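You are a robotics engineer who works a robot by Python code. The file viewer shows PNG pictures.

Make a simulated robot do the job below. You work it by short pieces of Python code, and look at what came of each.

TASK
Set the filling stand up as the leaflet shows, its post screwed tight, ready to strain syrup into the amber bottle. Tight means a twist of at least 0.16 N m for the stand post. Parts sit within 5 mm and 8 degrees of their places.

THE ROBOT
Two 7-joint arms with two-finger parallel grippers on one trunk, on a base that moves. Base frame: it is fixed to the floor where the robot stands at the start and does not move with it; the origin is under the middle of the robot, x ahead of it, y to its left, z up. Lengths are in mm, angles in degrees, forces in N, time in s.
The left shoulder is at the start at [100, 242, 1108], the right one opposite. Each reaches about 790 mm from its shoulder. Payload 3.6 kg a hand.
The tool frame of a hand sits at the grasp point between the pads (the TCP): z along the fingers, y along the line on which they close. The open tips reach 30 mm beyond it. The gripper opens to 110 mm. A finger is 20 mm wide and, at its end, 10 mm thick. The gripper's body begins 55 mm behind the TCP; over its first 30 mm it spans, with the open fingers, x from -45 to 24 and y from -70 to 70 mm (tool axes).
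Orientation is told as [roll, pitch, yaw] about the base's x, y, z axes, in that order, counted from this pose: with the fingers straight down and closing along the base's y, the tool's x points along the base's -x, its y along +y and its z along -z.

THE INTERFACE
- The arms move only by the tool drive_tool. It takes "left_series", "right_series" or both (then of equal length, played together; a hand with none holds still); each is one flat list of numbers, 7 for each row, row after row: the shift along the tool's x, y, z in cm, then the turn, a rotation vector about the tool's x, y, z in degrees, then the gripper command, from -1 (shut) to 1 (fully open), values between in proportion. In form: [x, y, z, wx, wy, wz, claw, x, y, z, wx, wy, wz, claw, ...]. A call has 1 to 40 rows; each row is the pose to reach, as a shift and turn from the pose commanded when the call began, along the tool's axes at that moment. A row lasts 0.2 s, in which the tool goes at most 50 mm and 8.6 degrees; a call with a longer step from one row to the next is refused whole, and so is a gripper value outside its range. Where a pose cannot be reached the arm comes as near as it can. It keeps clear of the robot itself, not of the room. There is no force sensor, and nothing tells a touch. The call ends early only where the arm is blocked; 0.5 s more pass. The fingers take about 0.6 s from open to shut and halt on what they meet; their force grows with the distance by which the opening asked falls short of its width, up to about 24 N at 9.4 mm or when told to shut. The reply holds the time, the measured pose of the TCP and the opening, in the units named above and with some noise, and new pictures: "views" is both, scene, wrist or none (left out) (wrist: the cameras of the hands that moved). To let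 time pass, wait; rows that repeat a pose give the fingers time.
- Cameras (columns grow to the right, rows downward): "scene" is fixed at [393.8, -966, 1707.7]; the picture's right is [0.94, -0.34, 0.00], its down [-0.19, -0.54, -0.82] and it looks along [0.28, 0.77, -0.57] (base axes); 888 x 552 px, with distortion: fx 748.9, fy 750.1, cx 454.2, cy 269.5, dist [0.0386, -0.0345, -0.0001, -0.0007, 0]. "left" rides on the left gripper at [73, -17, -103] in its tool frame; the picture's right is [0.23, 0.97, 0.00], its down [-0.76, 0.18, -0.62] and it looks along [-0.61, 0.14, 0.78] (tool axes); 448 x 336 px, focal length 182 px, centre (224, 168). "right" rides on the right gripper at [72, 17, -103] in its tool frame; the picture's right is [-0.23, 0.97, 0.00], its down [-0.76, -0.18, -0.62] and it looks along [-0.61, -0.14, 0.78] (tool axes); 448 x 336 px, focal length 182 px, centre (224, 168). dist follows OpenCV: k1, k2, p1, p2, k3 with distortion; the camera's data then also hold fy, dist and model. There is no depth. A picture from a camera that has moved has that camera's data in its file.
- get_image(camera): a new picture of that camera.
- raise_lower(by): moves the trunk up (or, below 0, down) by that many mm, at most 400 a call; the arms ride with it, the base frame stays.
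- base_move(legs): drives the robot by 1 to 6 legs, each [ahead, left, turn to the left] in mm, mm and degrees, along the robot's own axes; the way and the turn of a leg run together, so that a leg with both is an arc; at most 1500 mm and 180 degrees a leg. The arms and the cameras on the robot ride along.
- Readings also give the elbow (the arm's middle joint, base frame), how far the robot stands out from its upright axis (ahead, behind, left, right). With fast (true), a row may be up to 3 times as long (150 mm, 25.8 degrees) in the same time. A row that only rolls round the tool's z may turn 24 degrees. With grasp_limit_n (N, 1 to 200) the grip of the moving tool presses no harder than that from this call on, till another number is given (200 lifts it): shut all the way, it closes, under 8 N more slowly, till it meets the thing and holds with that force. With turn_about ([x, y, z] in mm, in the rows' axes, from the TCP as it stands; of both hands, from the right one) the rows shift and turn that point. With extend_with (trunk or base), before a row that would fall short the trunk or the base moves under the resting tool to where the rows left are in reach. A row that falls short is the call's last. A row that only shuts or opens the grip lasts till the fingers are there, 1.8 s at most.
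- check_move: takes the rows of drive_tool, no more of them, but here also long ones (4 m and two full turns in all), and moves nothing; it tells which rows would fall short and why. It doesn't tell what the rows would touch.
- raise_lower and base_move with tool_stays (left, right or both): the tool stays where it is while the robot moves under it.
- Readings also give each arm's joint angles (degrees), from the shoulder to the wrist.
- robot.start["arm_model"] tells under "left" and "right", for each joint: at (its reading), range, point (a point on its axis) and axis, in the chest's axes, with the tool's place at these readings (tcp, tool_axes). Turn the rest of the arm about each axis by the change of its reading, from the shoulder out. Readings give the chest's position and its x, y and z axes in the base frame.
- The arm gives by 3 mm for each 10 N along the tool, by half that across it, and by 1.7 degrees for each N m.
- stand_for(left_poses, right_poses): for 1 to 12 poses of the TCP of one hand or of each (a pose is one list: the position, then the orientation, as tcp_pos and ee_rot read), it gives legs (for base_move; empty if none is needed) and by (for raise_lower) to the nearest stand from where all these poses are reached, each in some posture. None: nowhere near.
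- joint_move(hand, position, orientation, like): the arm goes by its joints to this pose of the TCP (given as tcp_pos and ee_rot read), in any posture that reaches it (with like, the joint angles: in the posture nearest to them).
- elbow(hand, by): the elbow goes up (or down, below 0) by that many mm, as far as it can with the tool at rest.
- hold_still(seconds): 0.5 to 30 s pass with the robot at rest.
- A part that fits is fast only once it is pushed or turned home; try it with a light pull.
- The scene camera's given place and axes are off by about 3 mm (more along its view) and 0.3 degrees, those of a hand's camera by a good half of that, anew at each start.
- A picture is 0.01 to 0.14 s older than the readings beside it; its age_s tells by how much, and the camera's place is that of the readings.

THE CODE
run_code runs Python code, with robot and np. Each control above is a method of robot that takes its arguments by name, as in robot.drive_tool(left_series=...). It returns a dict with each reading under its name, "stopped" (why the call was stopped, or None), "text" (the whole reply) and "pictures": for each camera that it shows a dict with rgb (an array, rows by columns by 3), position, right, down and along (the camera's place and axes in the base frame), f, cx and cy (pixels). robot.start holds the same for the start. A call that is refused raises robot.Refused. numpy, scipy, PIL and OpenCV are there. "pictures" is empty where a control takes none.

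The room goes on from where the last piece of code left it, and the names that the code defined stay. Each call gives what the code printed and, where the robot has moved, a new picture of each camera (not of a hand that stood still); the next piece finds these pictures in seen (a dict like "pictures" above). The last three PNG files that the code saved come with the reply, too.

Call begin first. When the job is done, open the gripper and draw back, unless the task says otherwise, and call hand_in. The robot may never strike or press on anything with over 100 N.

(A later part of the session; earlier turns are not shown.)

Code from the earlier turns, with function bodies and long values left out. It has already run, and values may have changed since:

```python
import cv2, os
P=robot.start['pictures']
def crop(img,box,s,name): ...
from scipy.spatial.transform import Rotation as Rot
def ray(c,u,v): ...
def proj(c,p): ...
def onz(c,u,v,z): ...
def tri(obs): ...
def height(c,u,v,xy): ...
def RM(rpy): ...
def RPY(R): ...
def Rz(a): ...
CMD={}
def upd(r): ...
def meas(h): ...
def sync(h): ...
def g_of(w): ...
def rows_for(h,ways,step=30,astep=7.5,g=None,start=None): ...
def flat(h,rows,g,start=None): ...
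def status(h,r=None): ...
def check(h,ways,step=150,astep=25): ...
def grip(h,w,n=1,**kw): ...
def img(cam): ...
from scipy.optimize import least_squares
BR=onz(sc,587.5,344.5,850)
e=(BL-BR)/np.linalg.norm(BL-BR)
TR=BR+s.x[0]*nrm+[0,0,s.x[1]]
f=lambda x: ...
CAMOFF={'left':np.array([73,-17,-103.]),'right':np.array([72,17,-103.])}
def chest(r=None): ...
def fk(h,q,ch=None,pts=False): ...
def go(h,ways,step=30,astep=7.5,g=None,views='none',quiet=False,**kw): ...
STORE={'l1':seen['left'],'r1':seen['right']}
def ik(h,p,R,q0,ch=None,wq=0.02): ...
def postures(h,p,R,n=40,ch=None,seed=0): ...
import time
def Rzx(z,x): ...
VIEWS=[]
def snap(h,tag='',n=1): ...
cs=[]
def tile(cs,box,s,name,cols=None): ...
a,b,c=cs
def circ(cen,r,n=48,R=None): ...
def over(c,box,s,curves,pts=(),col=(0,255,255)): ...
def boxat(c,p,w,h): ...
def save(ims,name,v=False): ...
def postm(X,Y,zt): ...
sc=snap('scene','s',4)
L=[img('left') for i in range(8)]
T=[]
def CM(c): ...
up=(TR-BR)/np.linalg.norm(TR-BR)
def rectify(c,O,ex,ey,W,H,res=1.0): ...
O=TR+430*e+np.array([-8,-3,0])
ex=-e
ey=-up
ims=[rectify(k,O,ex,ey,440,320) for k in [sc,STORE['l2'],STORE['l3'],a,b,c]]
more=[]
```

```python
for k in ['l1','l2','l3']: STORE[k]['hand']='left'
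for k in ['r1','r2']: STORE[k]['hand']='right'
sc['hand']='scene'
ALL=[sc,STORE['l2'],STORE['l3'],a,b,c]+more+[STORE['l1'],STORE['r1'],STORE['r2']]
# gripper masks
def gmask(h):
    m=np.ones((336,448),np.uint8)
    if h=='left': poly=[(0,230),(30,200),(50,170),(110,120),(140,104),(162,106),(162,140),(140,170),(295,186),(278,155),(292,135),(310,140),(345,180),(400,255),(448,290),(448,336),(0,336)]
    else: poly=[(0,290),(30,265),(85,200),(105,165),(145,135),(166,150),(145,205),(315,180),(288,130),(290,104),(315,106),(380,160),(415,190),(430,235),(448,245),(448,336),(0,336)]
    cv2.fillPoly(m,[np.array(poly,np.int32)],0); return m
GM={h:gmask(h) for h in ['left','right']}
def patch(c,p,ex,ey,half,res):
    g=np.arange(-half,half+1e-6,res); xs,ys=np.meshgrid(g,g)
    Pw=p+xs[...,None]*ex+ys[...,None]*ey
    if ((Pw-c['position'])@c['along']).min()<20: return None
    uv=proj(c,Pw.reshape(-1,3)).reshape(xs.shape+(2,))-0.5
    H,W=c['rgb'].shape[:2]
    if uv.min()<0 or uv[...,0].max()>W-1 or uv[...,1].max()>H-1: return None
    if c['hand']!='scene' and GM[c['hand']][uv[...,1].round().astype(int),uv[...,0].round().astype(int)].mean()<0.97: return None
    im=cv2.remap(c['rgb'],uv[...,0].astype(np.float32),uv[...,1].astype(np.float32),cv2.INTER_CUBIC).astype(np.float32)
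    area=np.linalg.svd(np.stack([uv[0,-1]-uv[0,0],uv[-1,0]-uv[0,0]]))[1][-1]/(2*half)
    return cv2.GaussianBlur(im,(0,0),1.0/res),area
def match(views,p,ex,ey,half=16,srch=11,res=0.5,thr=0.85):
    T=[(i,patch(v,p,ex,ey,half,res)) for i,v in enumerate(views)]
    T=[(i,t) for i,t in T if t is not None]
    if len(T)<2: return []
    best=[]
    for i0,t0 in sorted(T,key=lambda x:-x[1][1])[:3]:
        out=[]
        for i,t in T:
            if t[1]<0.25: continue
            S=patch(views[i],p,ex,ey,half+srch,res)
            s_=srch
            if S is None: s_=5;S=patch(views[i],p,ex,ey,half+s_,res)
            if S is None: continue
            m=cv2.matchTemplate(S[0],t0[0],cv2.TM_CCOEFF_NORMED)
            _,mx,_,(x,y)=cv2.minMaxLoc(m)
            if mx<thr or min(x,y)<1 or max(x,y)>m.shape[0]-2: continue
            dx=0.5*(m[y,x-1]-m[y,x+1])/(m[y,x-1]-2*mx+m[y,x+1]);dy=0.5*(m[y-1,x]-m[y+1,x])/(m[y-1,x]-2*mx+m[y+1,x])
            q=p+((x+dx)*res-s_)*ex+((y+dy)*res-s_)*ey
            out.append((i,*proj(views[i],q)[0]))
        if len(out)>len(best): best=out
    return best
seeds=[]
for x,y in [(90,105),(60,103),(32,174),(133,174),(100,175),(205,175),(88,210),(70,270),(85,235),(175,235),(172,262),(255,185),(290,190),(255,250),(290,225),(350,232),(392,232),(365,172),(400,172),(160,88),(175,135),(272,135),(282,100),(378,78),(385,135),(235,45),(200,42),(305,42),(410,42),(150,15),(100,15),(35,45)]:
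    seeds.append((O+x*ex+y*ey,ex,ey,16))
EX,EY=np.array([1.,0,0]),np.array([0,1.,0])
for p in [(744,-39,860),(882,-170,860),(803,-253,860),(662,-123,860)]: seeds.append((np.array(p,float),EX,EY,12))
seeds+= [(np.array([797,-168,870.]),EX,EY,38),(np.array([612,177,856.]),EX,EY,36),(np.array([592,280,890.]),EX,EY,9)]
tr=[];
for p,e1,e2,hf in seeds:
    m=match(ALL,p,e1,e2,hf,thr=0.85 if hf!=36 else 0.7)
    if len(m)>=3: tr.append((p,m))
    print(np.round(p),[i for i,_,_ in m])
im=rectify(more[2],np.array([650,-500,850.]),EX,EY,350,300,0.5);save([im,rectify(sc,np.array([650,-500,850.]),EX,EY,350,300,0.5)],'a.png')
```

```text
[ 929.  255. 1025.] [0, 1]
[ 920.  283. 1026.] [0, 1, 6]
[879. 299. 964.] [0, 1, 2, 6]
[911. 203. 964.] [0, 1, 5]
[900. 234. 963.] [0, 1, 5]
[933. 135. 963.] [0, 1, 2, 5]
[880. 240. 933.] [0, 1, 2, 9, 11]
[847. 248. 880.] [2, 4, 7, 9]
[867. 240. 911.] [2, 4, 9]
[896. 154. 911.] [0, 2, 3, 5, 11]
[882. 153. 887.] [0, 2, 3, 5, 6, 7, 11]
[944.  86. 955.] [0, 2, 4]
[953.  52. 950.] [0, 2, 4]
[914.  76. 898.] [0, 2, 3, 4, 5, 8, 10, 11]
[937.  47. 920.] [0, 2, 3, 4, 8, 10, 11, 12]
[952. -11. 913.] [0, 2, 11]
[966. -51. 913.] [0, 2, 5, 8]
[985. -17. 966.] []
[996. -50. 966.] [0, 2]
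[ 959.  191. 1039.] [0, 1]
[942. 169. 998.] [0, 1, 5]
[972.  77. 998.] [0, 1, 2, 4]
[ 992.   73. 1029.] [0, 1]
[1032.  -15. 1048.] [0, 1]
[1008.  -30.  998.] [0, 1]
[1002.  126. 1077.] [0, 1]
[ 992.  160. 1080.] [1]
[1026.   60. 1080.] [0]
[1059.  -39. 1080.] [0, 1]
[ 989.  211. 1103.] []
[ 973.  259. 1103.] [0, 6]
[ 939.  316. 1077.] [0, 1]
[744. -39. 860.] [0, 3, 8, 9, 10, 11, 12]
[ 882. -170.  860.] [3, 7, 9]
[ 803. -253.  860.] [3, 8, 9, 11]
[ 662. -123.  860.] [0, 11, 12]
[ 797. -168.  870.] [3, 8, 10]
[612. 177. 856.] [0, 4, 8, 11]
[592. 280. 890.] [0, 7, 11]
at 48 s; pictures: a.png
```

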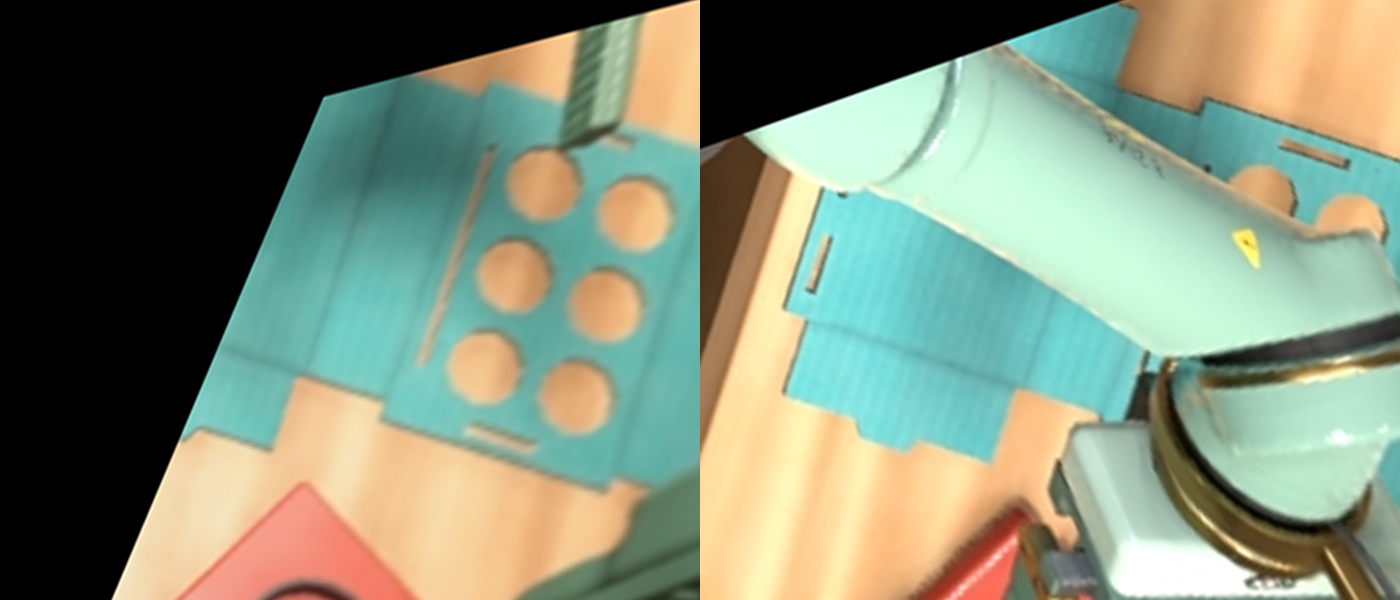

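```python
sc0=dict(P['scene']);sc0['hand']='scene'
ALL[0]=sc0
for U,V in [(542,184),(634,213),(513,275),(605,304),(484,367),(575,397)]: seeds.append((np.array([650+U/2,-500+V/2,850.]),EX,EY,22))
for U,V in [(297,378),(275,448),(382,420),(608,490),(200,432)]: seeds.append((np.array([650+U/2,-500+V/2,850.]),EX,EY,12))
CAL={'scene':np.zeros(6),'left':np.zeros(6),'right':np.zeros(6)}
def corr(c,d=None,dv=None):
    d=CAL[c['hand']] if d is None else d
    if dv is not None: d=d+dv
    M=CM(c);o=dict(c)
    o['position']=np.array(c['position'])+M@d[:3]
    M2=M@Rot.from_rotvec(np.radians(d[3:])).as_matrix()
    o['right'],o['down'],o['along']=M2.T
    return o
def BA(tr,views,pv=(0.7,0.12)):
    nV=len(views);X0=np.array([tri([(corr(views[i]),u,v) for i,u,v in m])[0] for p,m in tr])
    obs=[[] for _ in views]
    for j,(p,m) in enumerate(tr):
        for i,u,v in m: obs[i].append((j,u,v))
    hs=['scene','left','right']
    def f(x,full=False):
        cal={h:x[6*k:6*k+6] for k,h in enumerate(hs)};dv=x[18:18+6*nV].reshape(nV,6);X=x[18+6*nV:].reshape(-1,3)
        res=[]
        for i,v in enumerate(views):
            if not obs[i]: res.append(np.zeros(0));continue
            o=np.array(obs[i]);res.append(((proj(corr(v,cal[v['hand']],dv[i]),X[o[:,0].astype(int)])-o[:,1:])/0.25).ravel())
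        if full: return res,cal,dv,X
        pri=[cal['scene']/[3,3,6,.3,.3,.3],cal['left']/[1.8,1.8,2.5,.2,.2,.2],cal['right']/[1.8,1.8,2.5,.2,.2,.2]]
        pri+=[dv[i]/np.repeat(pv,3)*(100 if v['hand']=='scene' else 1) for i,v in enumerate(views)]
        return np.concatenate(res+pri)
    x0=np.r_[np.concatenate([CAL[h] for h in hs]),np.zeros(6*nV),X0.ravel()]
    s=least_squares(f,x0,loss='soft_l1',f_scale=2,max_nfev=15,x_scale='jac')
    return f(s.x,True)+(s.cost,)
def tracks(views,srch,thr=0.85):
    tr=[]
    for p,e1,e2,hf in seeds:
        m=match(views,p,e1,e2,hf,srch=srch,thr=thr if hf<30 else 0.7)
        if len(m)>=3: tr.append((p,m))
    return tr
t=time.time()
tr=tracks(ALL,11);res,cal,dv,XX,cost=BA(tr,ALL)
print(cal,cost,time.time()-t);print([ (len(r)//2,round(float(np.sqrt(np.mean(r**2))*0.25),2)) for r in res if len(r)]);print(dv)
for (p,m),x in zip(tr,XX): print(np.round(p),x-p,len(m))
```

```text
{'scene': array([-2.723, -0.819, -7.4  ,  0.062, -0.155,  0.065]), 'left': array([-0.724, -0.47 ,  0.658, -0.018, -0.052, -0.11 ]), 'right': array([ 1.073, -1.516,  7.155,  0.065, -0.149, -0.006])} 67.38860283290653 15.56710171699524
[(27, 0.21), (8, 0.06), (14, 0.09), (11, 0.28), (8, 0.07), (8, 0.06), (3, 0.05), (4, 0.1), (13, 0.18), (12, 0.17), (4, 0.04), (18, 0.22), (8, 0.09)]
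[[-0.    -0.    -0.     0.    -0.     0.   ]
 [ 0.507 -0.496 -0.106  0.033  0.087 -0.054]
 [-0.528 -0.574  0.477  0.033 -0.062  0.01 ]
 [-0.226  0.114 -0.637 -0.032 -0.013  0.036]
 [-0.424  0.02  -0.049  0.038 -0.088 -0.041]
 [ 0.017 -0.19  -0.413  0.018  0.038 -0.018]
 [ 0.775  0.035 -0.371  0.018  0.211  0.033]
 [ 0.045 -0.045  0.181 -0.013  0.102  0.03 ]
 [-0.138  0.487  0.154 -0.117 -0.005 -0.083]
 [-0.263  0.252  0.268 -0.006 -0.131 -0.016]
 [-0.419 -0.206  0.604  0.03  -0.171 -0.026]
 [ 0.261  0.332 -0.367 -0.043  0.011  0.064]
 [ 0.167 -0.217  0.322  0.023 -0.053 -0.002]
 [ 0.     0.     0.    -0.    -0.     0.   ]]
[ 920.  283. 1026.] [-2.236 -5.158  2.095] 3
[879. 299. 964.] [-3.628  0.417  4.266] 4
[911. 203. 964.] [-2.304 -4.167  4.642] 3
[900. 234. 963.] [-2.084 -4.886  4.238] 3
[933. 135. 963.] [-3.038 -2.471  5.469] 4
[880. 240. 933.] [-1.594 -5.267  5.518] 5
[847. 248. 880.] [ 0.403 -9.408  9.066] 4
[867. 240. 911.] [-0.463 -8.418  7.252] 3
[896. 154. 911.] [-1.434 -5.785  7.355] 5
[882. 153. 887.] [-4.882  0.42   7.217] 7
[944.  86. 955.] [-3.534 -0.804  6.645] 3
[953.  52. 950.] [-6.48  -4.752  0.724] 3
[914.  76. 898.] [-6.27  -5.922  2.22 ] 8
[937.  47. 920.] [-3.391 -1.585  7.858] 8
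[952. -11. 913.] [-4.336  0.816  9.722] 3
[966. -51. 913.] [-5.053  2.633  9.31 ] 4
[942. 169. 998.] [-3.11  -3.075  3.945] 3
[972.  77. 998.] [-3.865 -0.618  4.081] 4
[744. -39. 860.] [ 1.41  -1.167  4.505] 7
[ 882. -170.  860.] [-3.227 -1.423  6.759] 4
[ 803. -253.  860.] [ 3.399 -0.685  0.735] 5
[ 662. -123.  860.] [-5.561  4.364 -0.706] 3
[ 797. -168.  870.] [-4.249  0.123  5.118] 4
[612. 177. 856.] [ 2.633 -5.299  4.268] 4
[592. 280. 890.] [ 0.438 -1.816  3.491] 3
[ 921. -408.  850.] [-8.153  9.701 12.655] 3
[ 906. -362.  850.] [-3.821  3.498  6.984] 4
[ 892. -316.  850.] [-0.667  2.829  7.344] 4
[ 798. -311.  850.] [-1.743  2.778  7.433] 5
[ 788. -276.  850.] [-1.308  1.57   6.734] 5
[ 841. -290.  850.] [-7.058 -2.945  6.367] 6
[ 750. -284.  850.] [0.092 1.83  7.347] 4
at 48 s; pictures: none, as the robot has not moved
```

```python
CAL.update({k:v.copy() for k,v in cal.items()});CAL['right']=np.zeros(6)
seeds=[(p+([-3,-3,5] if abs(e2[2])>0.1 else [0,0,5]),e1,e2,hf) for p,e1,e2,hf in seeds]
CA=[corr(v) for v in ALL]
tr=tracks(CA,6,0.88)
m0,m1,m2,m3,m4=more
tr.append((np.array([740,83,1097.]),[(3,650/3,389.5/3),(4,698.5/3,399.5/3),(5,629.3/3,410/3),(0,442.9,195.3)]))
tr.append((np.array([636,83,894.]),[(3,709/3,12/3),(4,856/3,252/3),(5,477/3,168/3)]))
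tr.append((np.array([723,-97,880.]),[(9,702/3,168/3),(10,708.5/3,(871-630)/3),(5,547/3,457/3),(3,347/3,116/3)]))
res,cal,dv,XX,cost=BA(tr,ALL)
print(cal,cost);print([ (len(r)//2,round(float(np.sqrt(np.mean(r**2))*0.25),2)) for r in res if len(r)])
for (p,m),x in list(zip(tr,XX))[-18:]: print(np.round(p),x,len(m))
off=np.mean([v['R'].T@(v['position']-v['tcp']) for v in ALL[3:11]],0);print(off)
for i in range(3,11):
    v=ALL[i];print(CM(v)@dv[i][:3], v['tcp']+v['R']@off-v['position'])
```

```text
{'scene': array([-1.88 , -0.071, -4.377,  0.24 , -0.216,  0.048]), 'left': array([-1.178,  1.571, -2.174, -0.049,  0.03 , -0.067]), 'right': array([ 2.033, -0.327,  4.546,  0.053, -0.105,  0.047])} 52.809454783752386
[(27, 0.16), (7, 0.08), (14, 0.09), (13, 0.22), (11, 0.11), (10, 0.17), (4, 0.04), (5, 0.05), (12, 0.19), (12, 0.11), (5, 0.07), (17, 0.16), (6, 0.07)]
[963. -54. 918.] [959.232 -53.218 925.503] 3
[ 939.  166. 1003.] [ 936.964  166.692 1006.344] 3
[ 969.   74. 1003.] [ 967.252   75.089 1006.716] 4
[744. -39. 865.] [744.92  -37.902 868.955] 6
[ 882. -170.  865.] [ 879.244 -169.506  873.179] 3
[ 803. -253.  865.] [ 803.964 -253.889  866.839] 4
[ 797. -168.  875.] [ 795.307 -168.303  879.649] 4
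[612. 177. 861.] [612.714 176.703 865.762] 4
[592. 280. 895.] [591.56  280.584 898.432] 3
[ 906. -362.  855.] [ 904.616 -360.538  861.434] 4
[ 892. -316.  855.] [ 889.831 -313.622  861.873] 4
[ 798. -311.  855.] [ 797.398 -309.243  861.814] 5
[ 788. -276.  855.] [ 786.658 -274.944  861.324] 5
[ 841. -290.  855.] [ 839.811 -288.859  860.866] 6
[ 750. -284.  855.] [ 749.976 -282.852  861.678] 4
[ 740.   83. 1097.] [ 740.111   82.568 1100.444] 4
[636.  83. 894.] [636.463  82.898 897.992] 3
[723. -97. 880.] [723.046 -99.749 887.955] 4
[  72.562  -17.062 -103.738]
[ 0.047 -0.691  0.772] [-0.743 -1.781  0.841]
[-0.209  0.191  0.368] [-1.057  0.21   1.279]
[-0.118 -0.079 -1.083] [ 0.006 -0.122 -0.189]
[0.385 0.388 0.174] [ 1.919 -0.086  0.014]
[-0.106 -0.059  0.049] [-0.442 -0.948  0.426]
[0.3   0.187 0.221] [ 0.228  0.37  -0.545]
[0.206 0.16  0.164] [-0.881  0.619 -1.206]
[-0.242 -0.339 -0.371] [-0.052 -1.246 -0.616]
at 48 s; pictures: none, as the robot has not moved
```

```python
def toolcam(h):
    vs=[v for v in VIEWS if v['hand']==h] 
    Rm=Rot.from_matrix([v['R'].T@CM(v) for v in vs]).mean().as_matrix()
    off=np.mean([v['R'].T@(v['position']-v['tcp']) for v in vs],0)
    return dict(position=off,right=Rm[:,0],down=Rm[:,1],along=Rm[:,2],f=182.2,cx=224.,cy=168.,hand=h)
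TC={'left':toolcam('left')};print(TC)
k=dict(TC['left']);k['rgb']=np.mean([v['rgb'] for v in [STORE['l2'],STORE['l3'],a,b,m3]],0).astype(np.uint8)
def fing(w):
    out=[]
    for s in (1,-1):
        y=s*w/2
        out.append(np.array([[10,y,-20],[10,y,30],[-10,y,30],[-10,y,-20]]));out.append(np.array([[10,y,30],[10,y+s*10,30],[10,y+s*10,10]]))
    return out
save([over(k,(120,95,170,150),12,fing(110.5)),over(k,(275,125,325,180),12,fing(110.5))],'a.png')
```

```text
{'left': {'position': array([  72.562,  -17.062, -103.738]), 'right': array([0.228, 0.974, 0.   ]), 'down': array([-0.761,  0.179, -0.623]), 'along': array([-0.607,  0.142,  0.782]), 'f': 182.2, 'cx': 224.0, 'cy': 168.0, 'hand': 'left'}}
at 48 s; pictures: a.png
```

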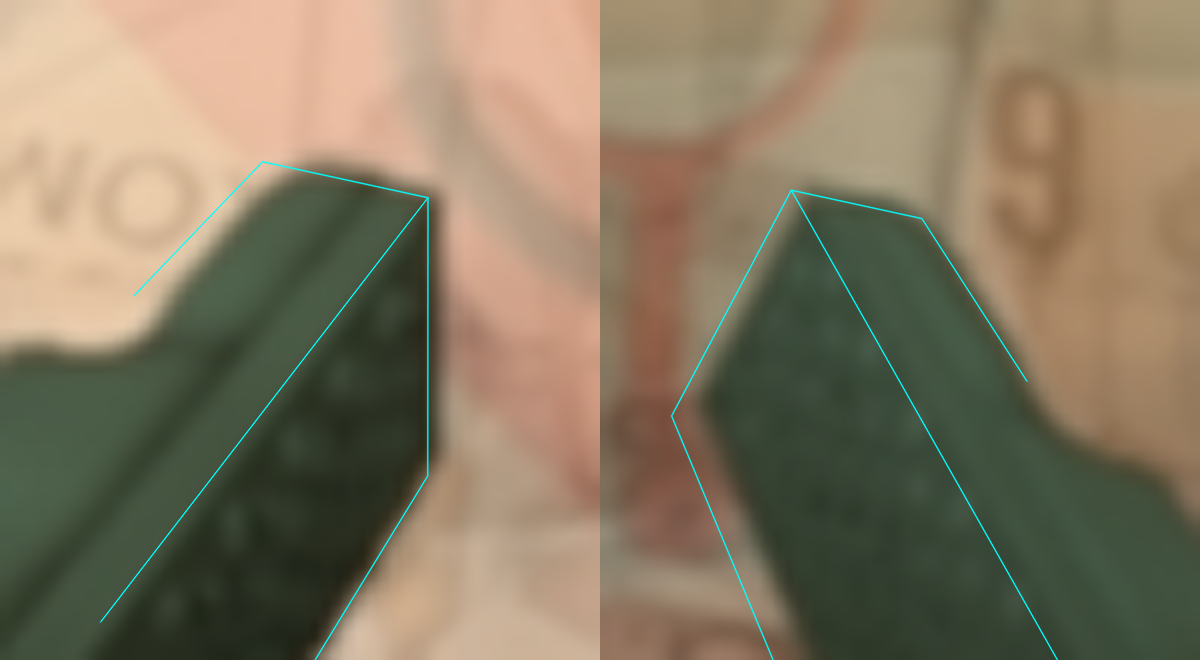

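```python
rr=snap('right','park',4)
TC['right']=toolcam('right');TC['right']['position']=np.array([72.4,17.1,-103.7])
k=dict(TC['right']);k['rgb']=np.mean([v['rgb'] for v in [rr,P['right'],STORE['r1']]],0).astype(np.uint8)
save([over(k,(125,125,175,180),12,fing(110.2)),over(k,(280,95,330,150),12,fing(110.2))],'a.png')
FT={'left':(np.array([[10,-55.25,30],[-10,-55.25,30],[10,55.25,30],[-10,55.25,30]]),np.array([[156.7,110.7],[156.7,133.5],[292.2,140.3],[283.1,158.5]]))}
s=least_squares(lambda d:np.r_[((proj(corr(TC['left'],d),FT['left'][0])-FT['left'][1])/0.3).ravel(),d/[1.8,1.8,2.5,.2,.2,.2]],np.zeros(6));print(s.x,s.fun)
```

```text
[-0.911  0.48   0.652 -0.054 -0.082  0.038] [ 0.325 -0.834  0.087  1.025  1.359 -1.264 -2.031  1.276 -0.506  0.267  0.261 -0.269 -0.41   0.19 ]
at 48 s; pictures: scene, a.png
```

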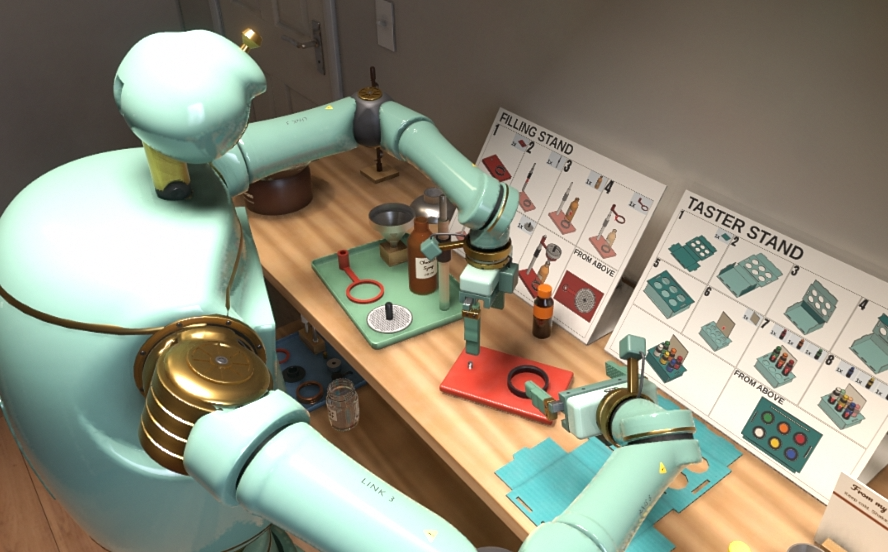

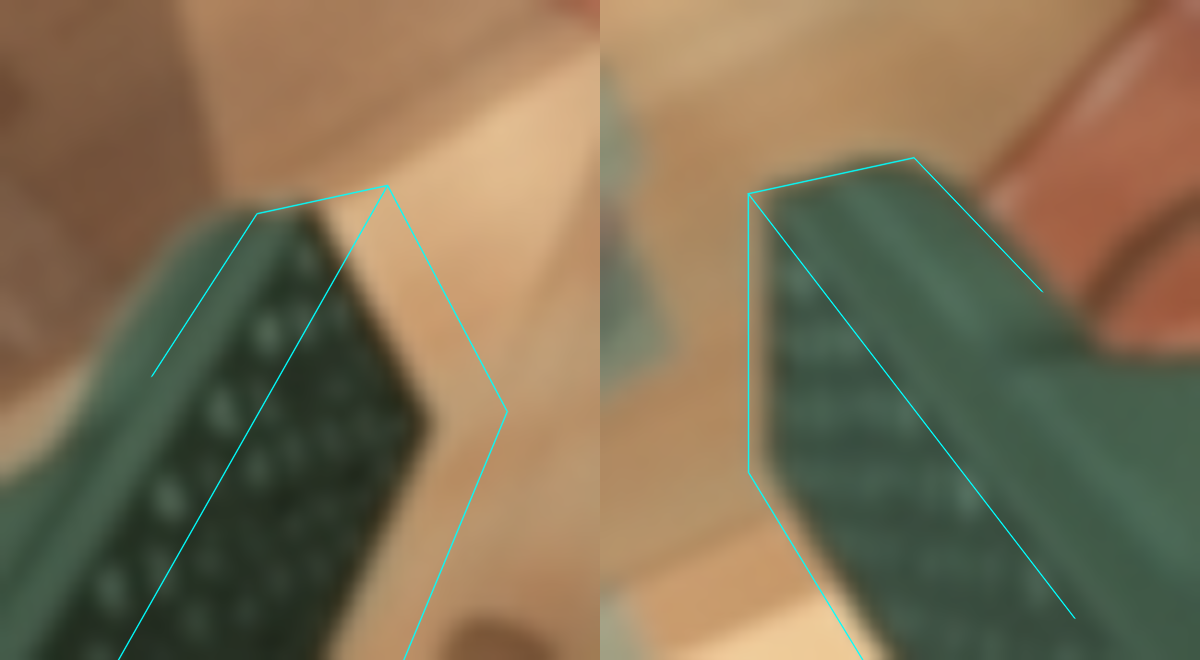

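```python
FT['right']=(np.array([[10,-55.1,30],[-10,-55.1,30],[10,55.1,30],[-10,55.1,30]]),np.array([[151.0,141.5],[161.4,160.4],[293.75,110.7],[293.8,133.75]]))
def BA(tr,views,pv=(0.6,0.11)):
    nV=len(views);X0=np.array([tri([(corr(views[i]),u,v) for i,u,v in m])[0] for p,m in tr])
    obs=[[] for _ in views]
    for j,(p,m) in enumerate(tr):
        for i,u,v in m: obs[i].append((j,u,v))
    hs=['scene','left','right']
    def f(x,full=False):
        cal={h:x[6*k:6*k+6] for k,h in enumerate(hs)};dv=x[18:18+6*nV].reshape(nV,6);X=x[18+6*nV:].reshape(-1,3)
        res=[]
        for i,v in enumerate(views):
            if not obs[i]: res.append(np.zeros(0));continue
            o=np.array(obs[i]);res.append(((proj(corr(v,cal[v['hand']],dv[i]),X[o[:,0].astype(int)])-o[:,1:])/0.25).ravel())
        if full: return res,cal,dv,X
        pri=[cal['scene']/[3,3,6,.3,.3,.3],cal['left']/[1.8,1.8,3.5,.2,.2,.2],cal['right']/[1.8,1.8,3.5,.2,.2,.2]]
        pri+=[dv[i]/np.repeat(pv,3)*(100 if v['hand']=='scene' else 1) for i,v in enumerate(views)]
        pri+=[((proj(corr(TC[h],cal[h]),FT[h][0])-FT[h][1])/0.5).ravel() for h in FT]
        return np.concatenate(res+pri)
    x0=np.r_[np.concatenate([CAL[h] for h in hs]),np.zeros(6*nV),X0.ravel()]
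    s=least_squares(f,x0,loss='soft_l1',f_scale=2,max_nfev=15,x_scale='jac')
    return f(s.x,True)+(s.cost,)
res,cal,dv,XX,cost=BA(tr,ALL)
print(cal,cost);print([ (len(r)//2,round(float(np.sqrt(np.mean(r**2))*0.25),2)) for r in res if len(r)])
for (p,m),x in list(zip(tr,XX))[-15:]: print(np.round(p),x,len(m))
CAL.update({k:v.copy() for k,v in cal.items()})
CA=[corr(v,None,dv[i]) for i,v in enumerate(ALL)]
X,Y,zt=XX[-3]
def postm(X,Y,zt): return [circ([X,Y,zt],4),circ([X,Y,zt-48],10),circ([X,Y,zt-82],13),circ([X,Y,zt-128],13),circ([X,Y,zt-238],10)]
save([over(k,boxat(k,[X,Y,1020],36,90),9,postm(X,Y,zt)) for k in CA[3:6]]+[over(corr(sc),boxat(sc,[X+8,Y,975],40,135),6,postm(X,Y,zt))],'a.png')
save([over(k,boxat(k,[X,Y,1010],200,130),5,postm(X,Y,zt)) for k in [CA[8],CA[7]]],'b.png',True)
```

```text
{'scene': array([-1.954,  0.136, -2.919,  0.186, -0.198,  0.057]), 'left': array([-1.133,  0.639, -0.085, -0.02 ,  0.039, -0.066]), 'right': array([ 2.131, -1.552,  8.191,  0.056, -0.016,  0.051])} 62.601154072262474
[(27, 0.16), (7, 0.08), (14, 0.09), (13, 0.22), (11, 0.11), (10, 0.18), (4, 0.05), (5, 0.05), (12, 0.18), (12, 0.11), (5, 0.07), (17, 0.16), (6, 0.07)]
[744. -39. 865.] [745.379 -37.723 866.889] 6
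[ 882. -170.  865.] [ 879.659 -169.262  871.072] 3
[ 803. -253.  865.] [ 804.396 -253.56   864.806] 4
[ 797. -168.  875.] [ 795.72  -168.005  877.643] 4
[612. 177. 861.] [613.212 176.857 863.656] 4
[592. 280. 895.] [592.055 280.7   896.315] 3
[ 906. -362.  855.] [ 904.784 -359.892  859.662] 4
[ 892. -316.  855.] [ 890.111 -313.125  859.981] 4
[ 798. -311.  855.] [ 797.838 -308.862  859.81 ] 5
[ 788. -276.  855.] [ 787.092 -274.588  859.32 ] 5
[ 841. -290.  855.] [ 840.217 -288.494  858.849] 6
[ 750. -284.  855.] [ 750.475 -282.515  859.692] 4
[ 740.   83. 1097.] [ 740.457   82.681 1098.614] 4
[636.  83. 894.] [637.003  83.051 896.03 ] 3
[723. -97. 880.] [723.555 -99.575 885.757] 4
at 48 s; pictures: a.png, b.png
```

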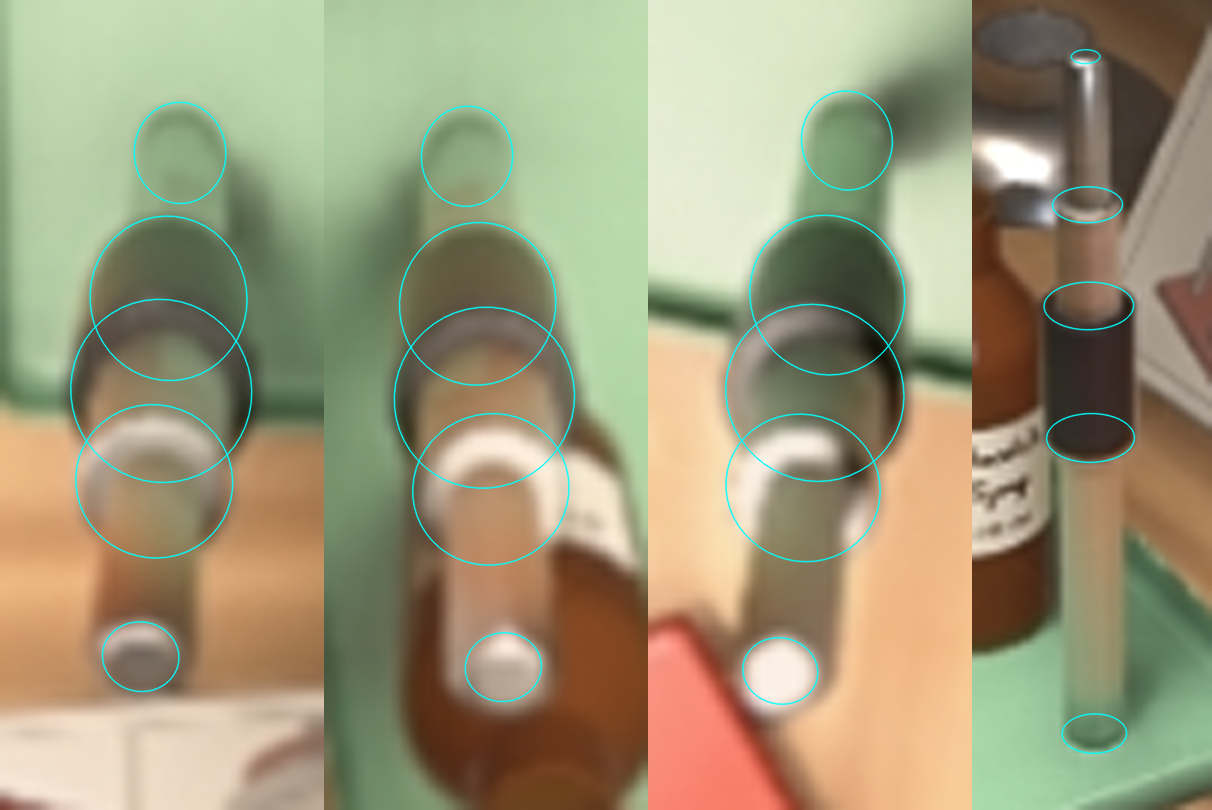

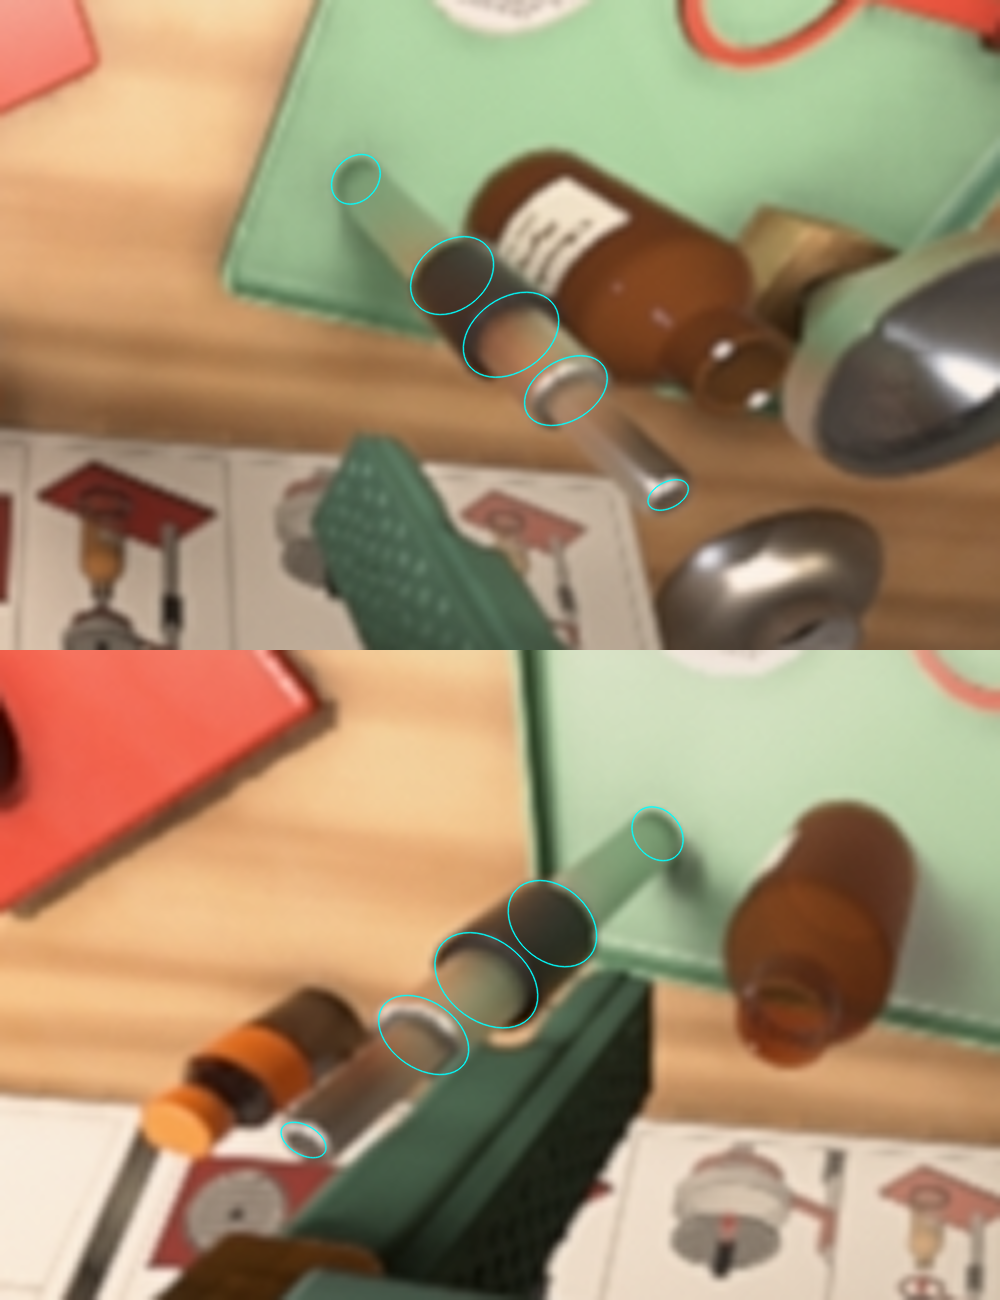

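```python
def cpose(h,c=None):
    c=c or img(h); R=CM(c)@CM(TC[h]).T
    return np.array(c['position'])-R@TC[h]['position'],R
def rv(R): return np.degrees(Rot.from_matrix(R).as_rotvec())
def settle(h,p,R,tol=0.4,rtol=0.1,n=2):
    # correct the commanded pose so that the pose derived from the camera data is (p,R)
    p=np.array(p,float)
    for i in range(n):
        pe,Re=cpose(h); dp=p-pe; dR=R@Re.T
        if np.linalg.norm(dp)<tol and np.linalg.norm(rv(dR))<rtol: break
        go(h,[(CMD[h][0]+dp,dR@CMD[h][1])],quiet=True)
    pe,Re=cpose(h); print('settled: err',pe-p,rv(Re@R.T),'| reading err',meas(h)[0]-p,rv(meas(h)[1]@R.T))
    return pe,Re
def look(h,tag='',n=3):
    c=snap(h,tag,n); o=corr(c); o['raw']=c
    if h!='scene': o['P'],o['RR']=cpose(h,c)
    return o
POST=np.array([740.6,82.6]);R=RM([0,0,0])
go('left',[([740,-110,1160],RM([0,0,-20])),([740,0,1165],R),([*POST,1160],R)],g=g_of(50))
settle('left',[*POST,1160],R)
go('left',[(CMD['left'][0]+[0,0,-60],CMD['left'][1])],step=15)
settle('left',[*POST,1100],R)
k=look('left');s=look('scene')
def postm(X,Y,zt): return [circ([X,Y,zt],4),circ([X,Y,zt-49.5],9),circ([X,Y,zt-83.5],13),circ([X,Y,zt-128.5],13),circ([X,Y,zt-239],9)]
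save([over(k,boxat(k,[X,Y,1040],90,130),6,postm(*POST,1098.5)),over(s,boxat(s,[X,Y,1080],90,130),6,postm(*POST,1098.5))],'a.png')
```

```text
left pos [739.1, 78.6, 1160.5] rot [-0.3, 0.1, -0.1] w 50.0 J [128.1, 48.2, -106.0, 101.9, 149.2, -114.1, 88.9] elb [539.7, 289.1, 1320.4] stop None t 51.2
   err [-1.5 -4.   0.5] [-0.3  0.1 -0.1] ["left joints allow a turn about the tool's z of: [290.0, -110.0]"]
settled: err [ 0.039  0.848 -0.984] [-0.138  0.242 -0.051] | reading err [ 0.4  1.5 -0.6] [-0.2    0.3    0.001]
left pos [741.1, 84.0, 1097.2] rot [-0.2, 0.3, 0.0] w 50.0 J [120.1, 50.6, -106.0, 105.6, 138.7, -107.0, 86.6] elb [542.3, 295.4, 1288.6] stop None t 53.6
   err [-0.715 -1.286 -1.017] [-0.326 -0.087 -0.22 ] ["left joints allow a turn about the tool's z of: [300.0, -110.0]"]
settled: err [-0.729  0.577 -0.601] [ 0.159 -0.227  0.337] | reading err [ 1.1  0.1 -1. ] [ 0.101 -0.3    0.5  ]
at 56 s; pictures: scene, left, a.png
```

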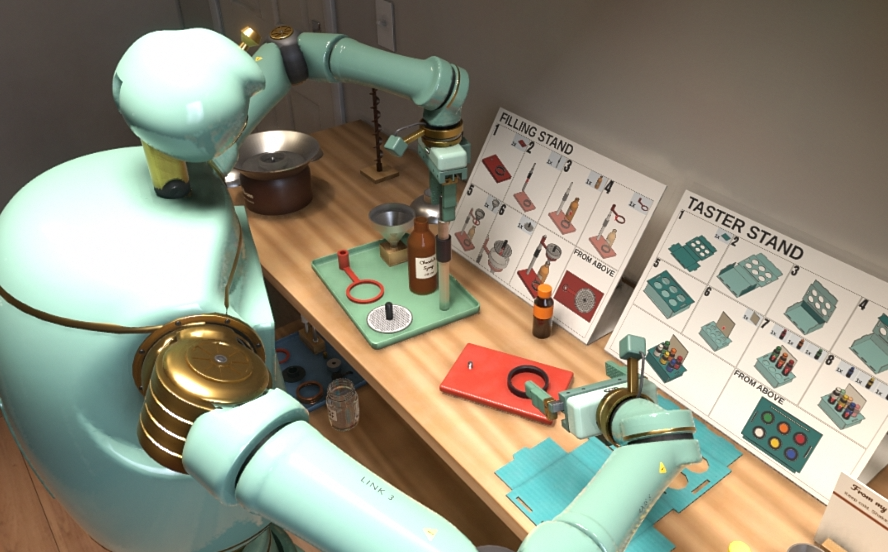

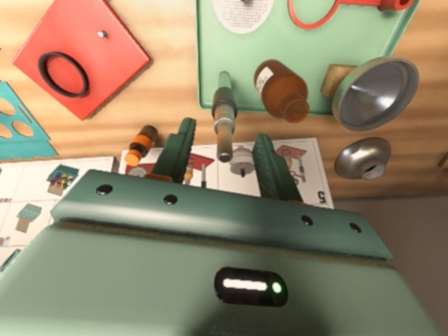

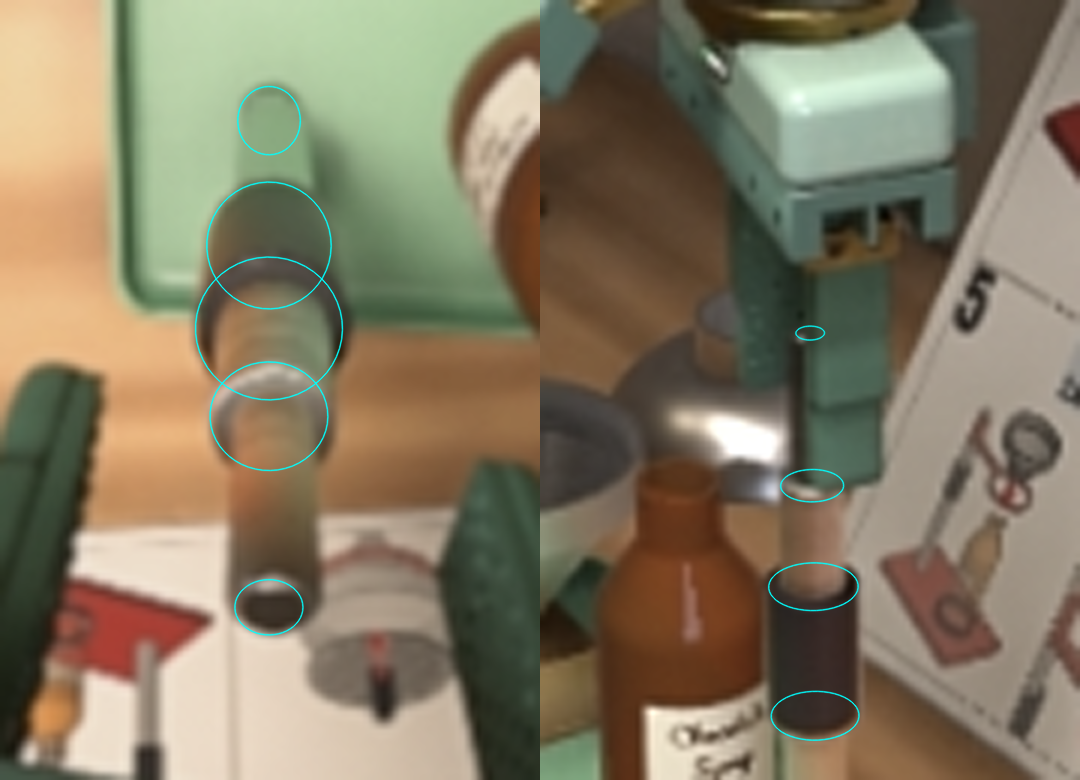

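```python
def tcam(h,c):
    k=corr(TC[h]);k['rgb']=c['rgb'];return k
bx=boxat(k,[X,Y,1040],90,130);tk=tcam('left',k)
print(k['P'],meas('left')[0],CMD['left'][0])
dz=k['P'][2]-1098.5
for (U,V,z) in [(271,607,0),(273,420,49.5),(273,330,83.5),(270,122,239)]:
    print(onz(tk,bx[0]+U/6,bx[1]+V/6,dz+z))
go('left',[(CMD['left'][0]+[0,0,-25],CMD['left'][1])],step=12)
k=look('left');tk=tcam('left',k);dz=k['P'][2]-1098.5;print(k['P'],rv(k['RR']@R.T))
def postt(x,y,z): return [circ([x,y,z],4),circ([x,y,z+49.5],9),circ([x,y,z+83.5],13),circ([x,y,z+128.5],13),circ([x,y,z+239],9)]
save([over(tk,(180,60,270,200),7,postt(0,0,dz)+fing(50))],'a.png')
```

```text
[ 739.637   83.651 1099.041] [ 741.5   83.1 1098.6] [ 740.206   83.925 1100.007]
[-0.776 -0.849  0.541]
[-0.894 -0.496 50.041]
[-0.138 -0.62  84.041]
[  0.03   -1.288 239.541]
left pos [739.9, 84.1, 1074.2] rot [0.1, -0.2, 0.4] w 50.0 J [117.2, 51.1, -106.2, 107.3, 134.0, -103.8, 86.8] elb [546.3, 300.9, 1279.6] stop None t 56.8
   err [-0.306  0.175 -0.807] [-0.272  0.     0.01 ] ["left joints allow a turn about the tool's z of: [300.0, -110.0]"]
[ 740.52    83.01  1073.876] [ 0.107 -0.3    0.28 ]
at 57 s; pictures: scene, left, a.png
```

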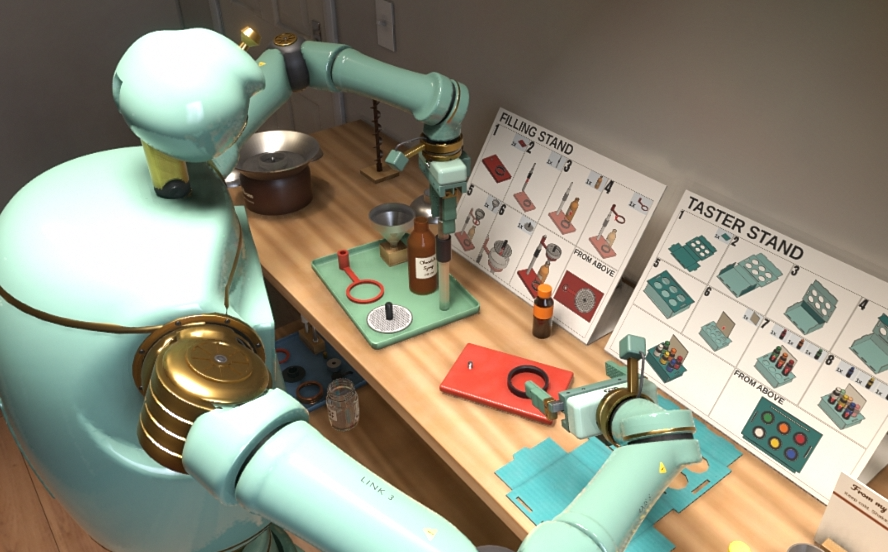

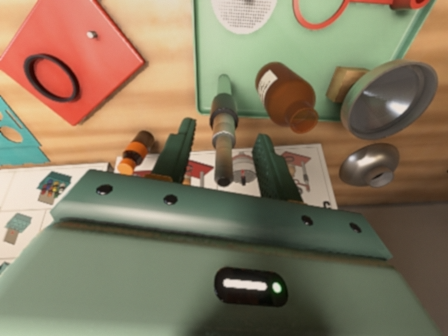

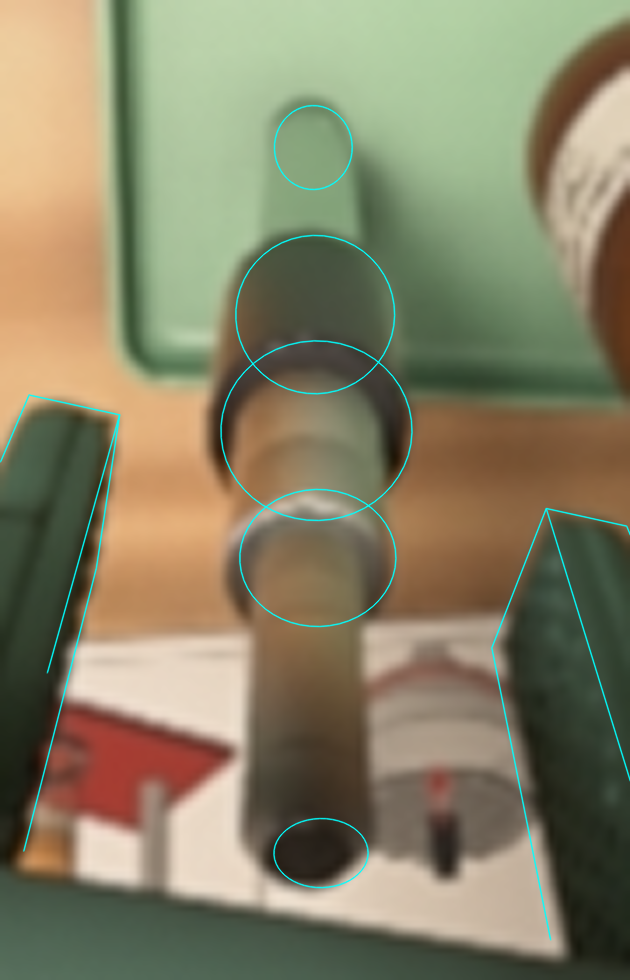

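```python
go('left',[(CMD['left'][0]+[0,-1,-24],CMD['left'][1])],step=12)
grip('left',26,2)
k=look('left');tk=tcam('left',k);dz=k['P'][2]-1098.5;print(k['P'],rv(k['RR']@R.T))
def postt(x,y,z,tx=0,ty=0): return [circ([x+tx*d/239,y+ty*d/239,z+d],r_) for d,r_ in [(0,4),(49.5,9.5),(83.5,13.3),(128.5,13.3),(239,9.3)]]
i1=over(tk,(180,60,270,200),7,postt(0,0,dz))
grip('left',0,1,grasp_limit_n=6)
k=look('left');tk=tcam('left',k)
i2=over(tk,(180,60,270,200),7,postt(0,0,dz))
save([i1,i2],'a.png');status('left')
```

```text
left pos [738.6, 83.3, 1051.3] rot [0.2, -0.3, 0.5] w 50.0 J [114.3, 51.2, -106.4, 108.2, 130.1, -101.1, 86.5] elb [546.0, 298.0, 1265.9] stop None t 58.1
   err [-1.606  0.375  0.293] [-0.171 -0.099  0.11 ] ["left joints allow a turn about the tool's z of: [300.0, -100.0]"]
width 25.7 None
[ 739.695   82.664 1051.39 ] [ 0.178 -0.372  0.456]
width 18.6 None
left pos [737.8, 82.5, 1051.2] rot [0.2, -0.2, 0.5] w 18.6 J [114.2, 51.2, -106.4, 108.0, 130.2, -101.1, 86.4] elb [546.0, 298.0, 1265.9] stop None t 60.9
at 61 s; pictures: scene, left, a.png
```

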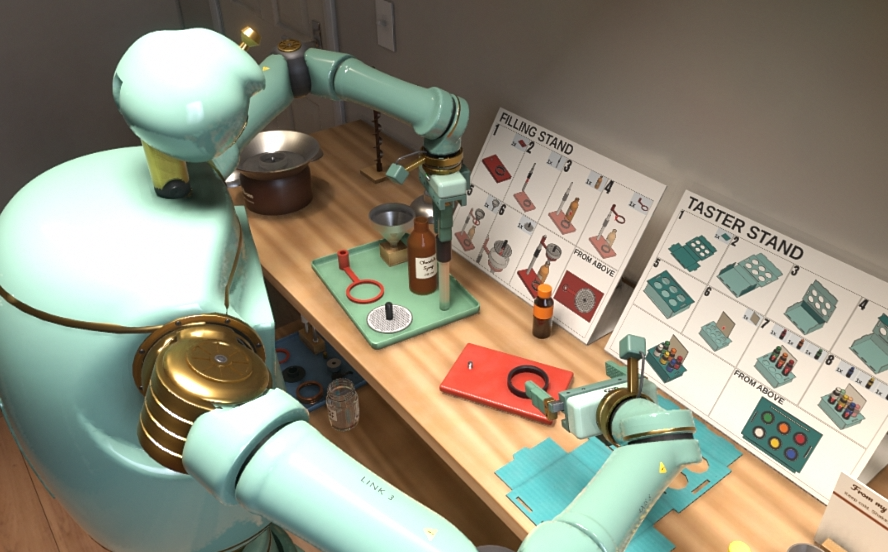

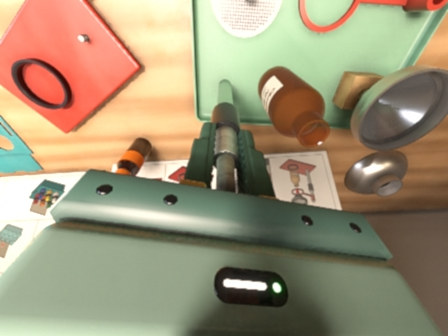

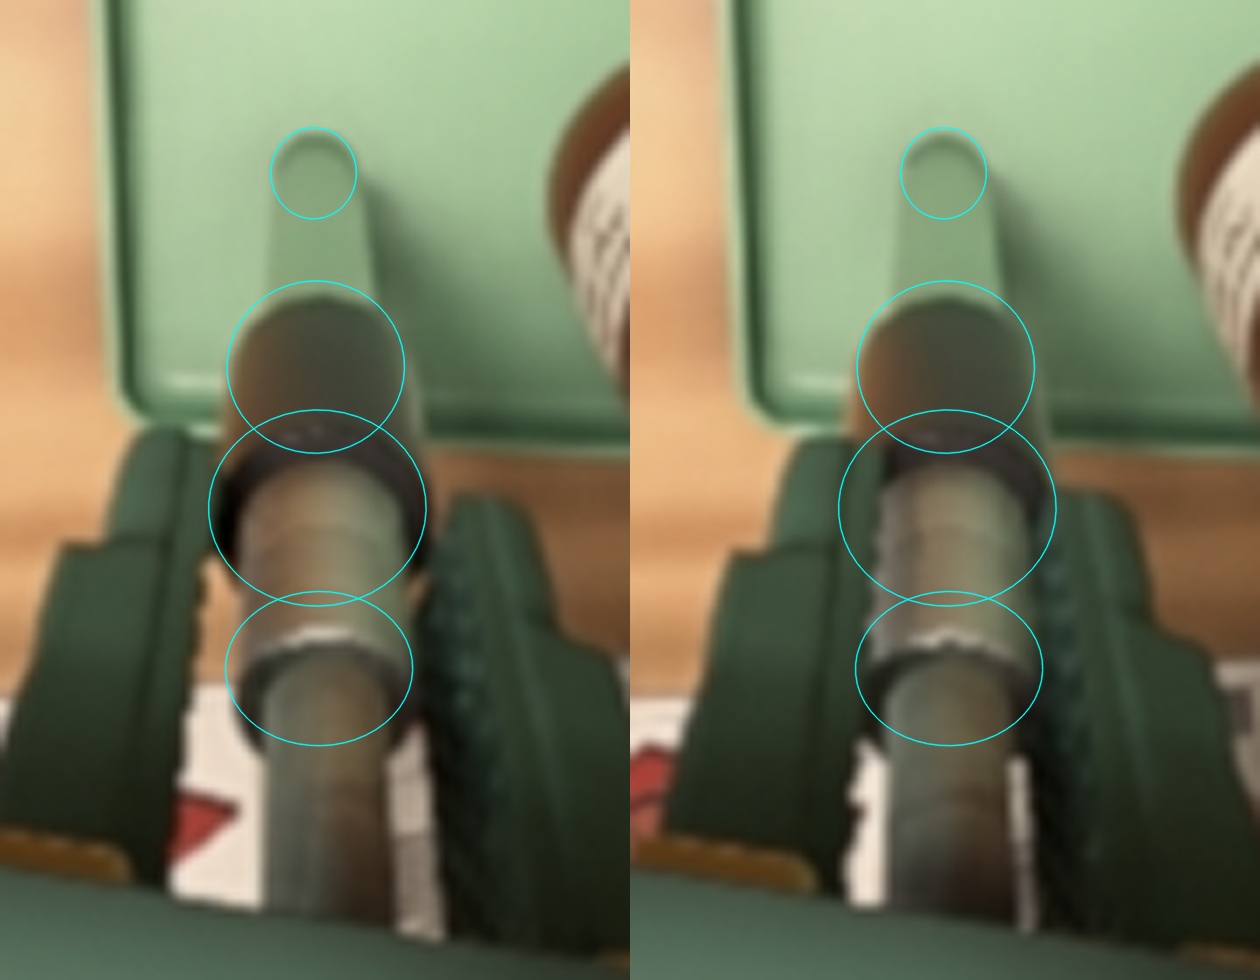

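```python
grip('left',27,2)
go('left',[(CMD['left'][0]+[2.3,0,0],Rot.from_rotvec(np.radians([-0.15,0.25,0])).as_matrix()@CMD['left'][1])])
k=look('left');tk=tcam('left',k);dz=k['P'][2]-1098.5;print(k['P'],rv(k['RR']@R.T))
def postt(x,y,z,tx=0,ty=0): return [circ([x+tx*d/239,y+ty*d/239,z+d],r_) for d,r_ in [(0,4),(48,9.3),(83,13),(128,13),(239,9.3)]]
i1=over(tk,(180,60,270,200),7,postt(0,0,dz))
save([i1],'a.png')
```

```text
width 26.6 None
left pos [740.1, 80.8, 1049.3] rot [0.1, -0.1, 0.5] w 26.6 J [113.9, 50.8, -106.4, 107.5, 130.2, -101.0, 86.2] elb [550.5, 296.2, 1267.6] stop None t 62.6
   err [-2.406 -2.125 -1.707] [-0.122 -0.15   0.111] ["left joints allow a turn about the tool's z of: [300.0, -100.0]"]
[ 741.317   81.71  1051.626] [ 0.181 -0.086  0.331]
at 63 s; pictures: scene, left, a.png
```

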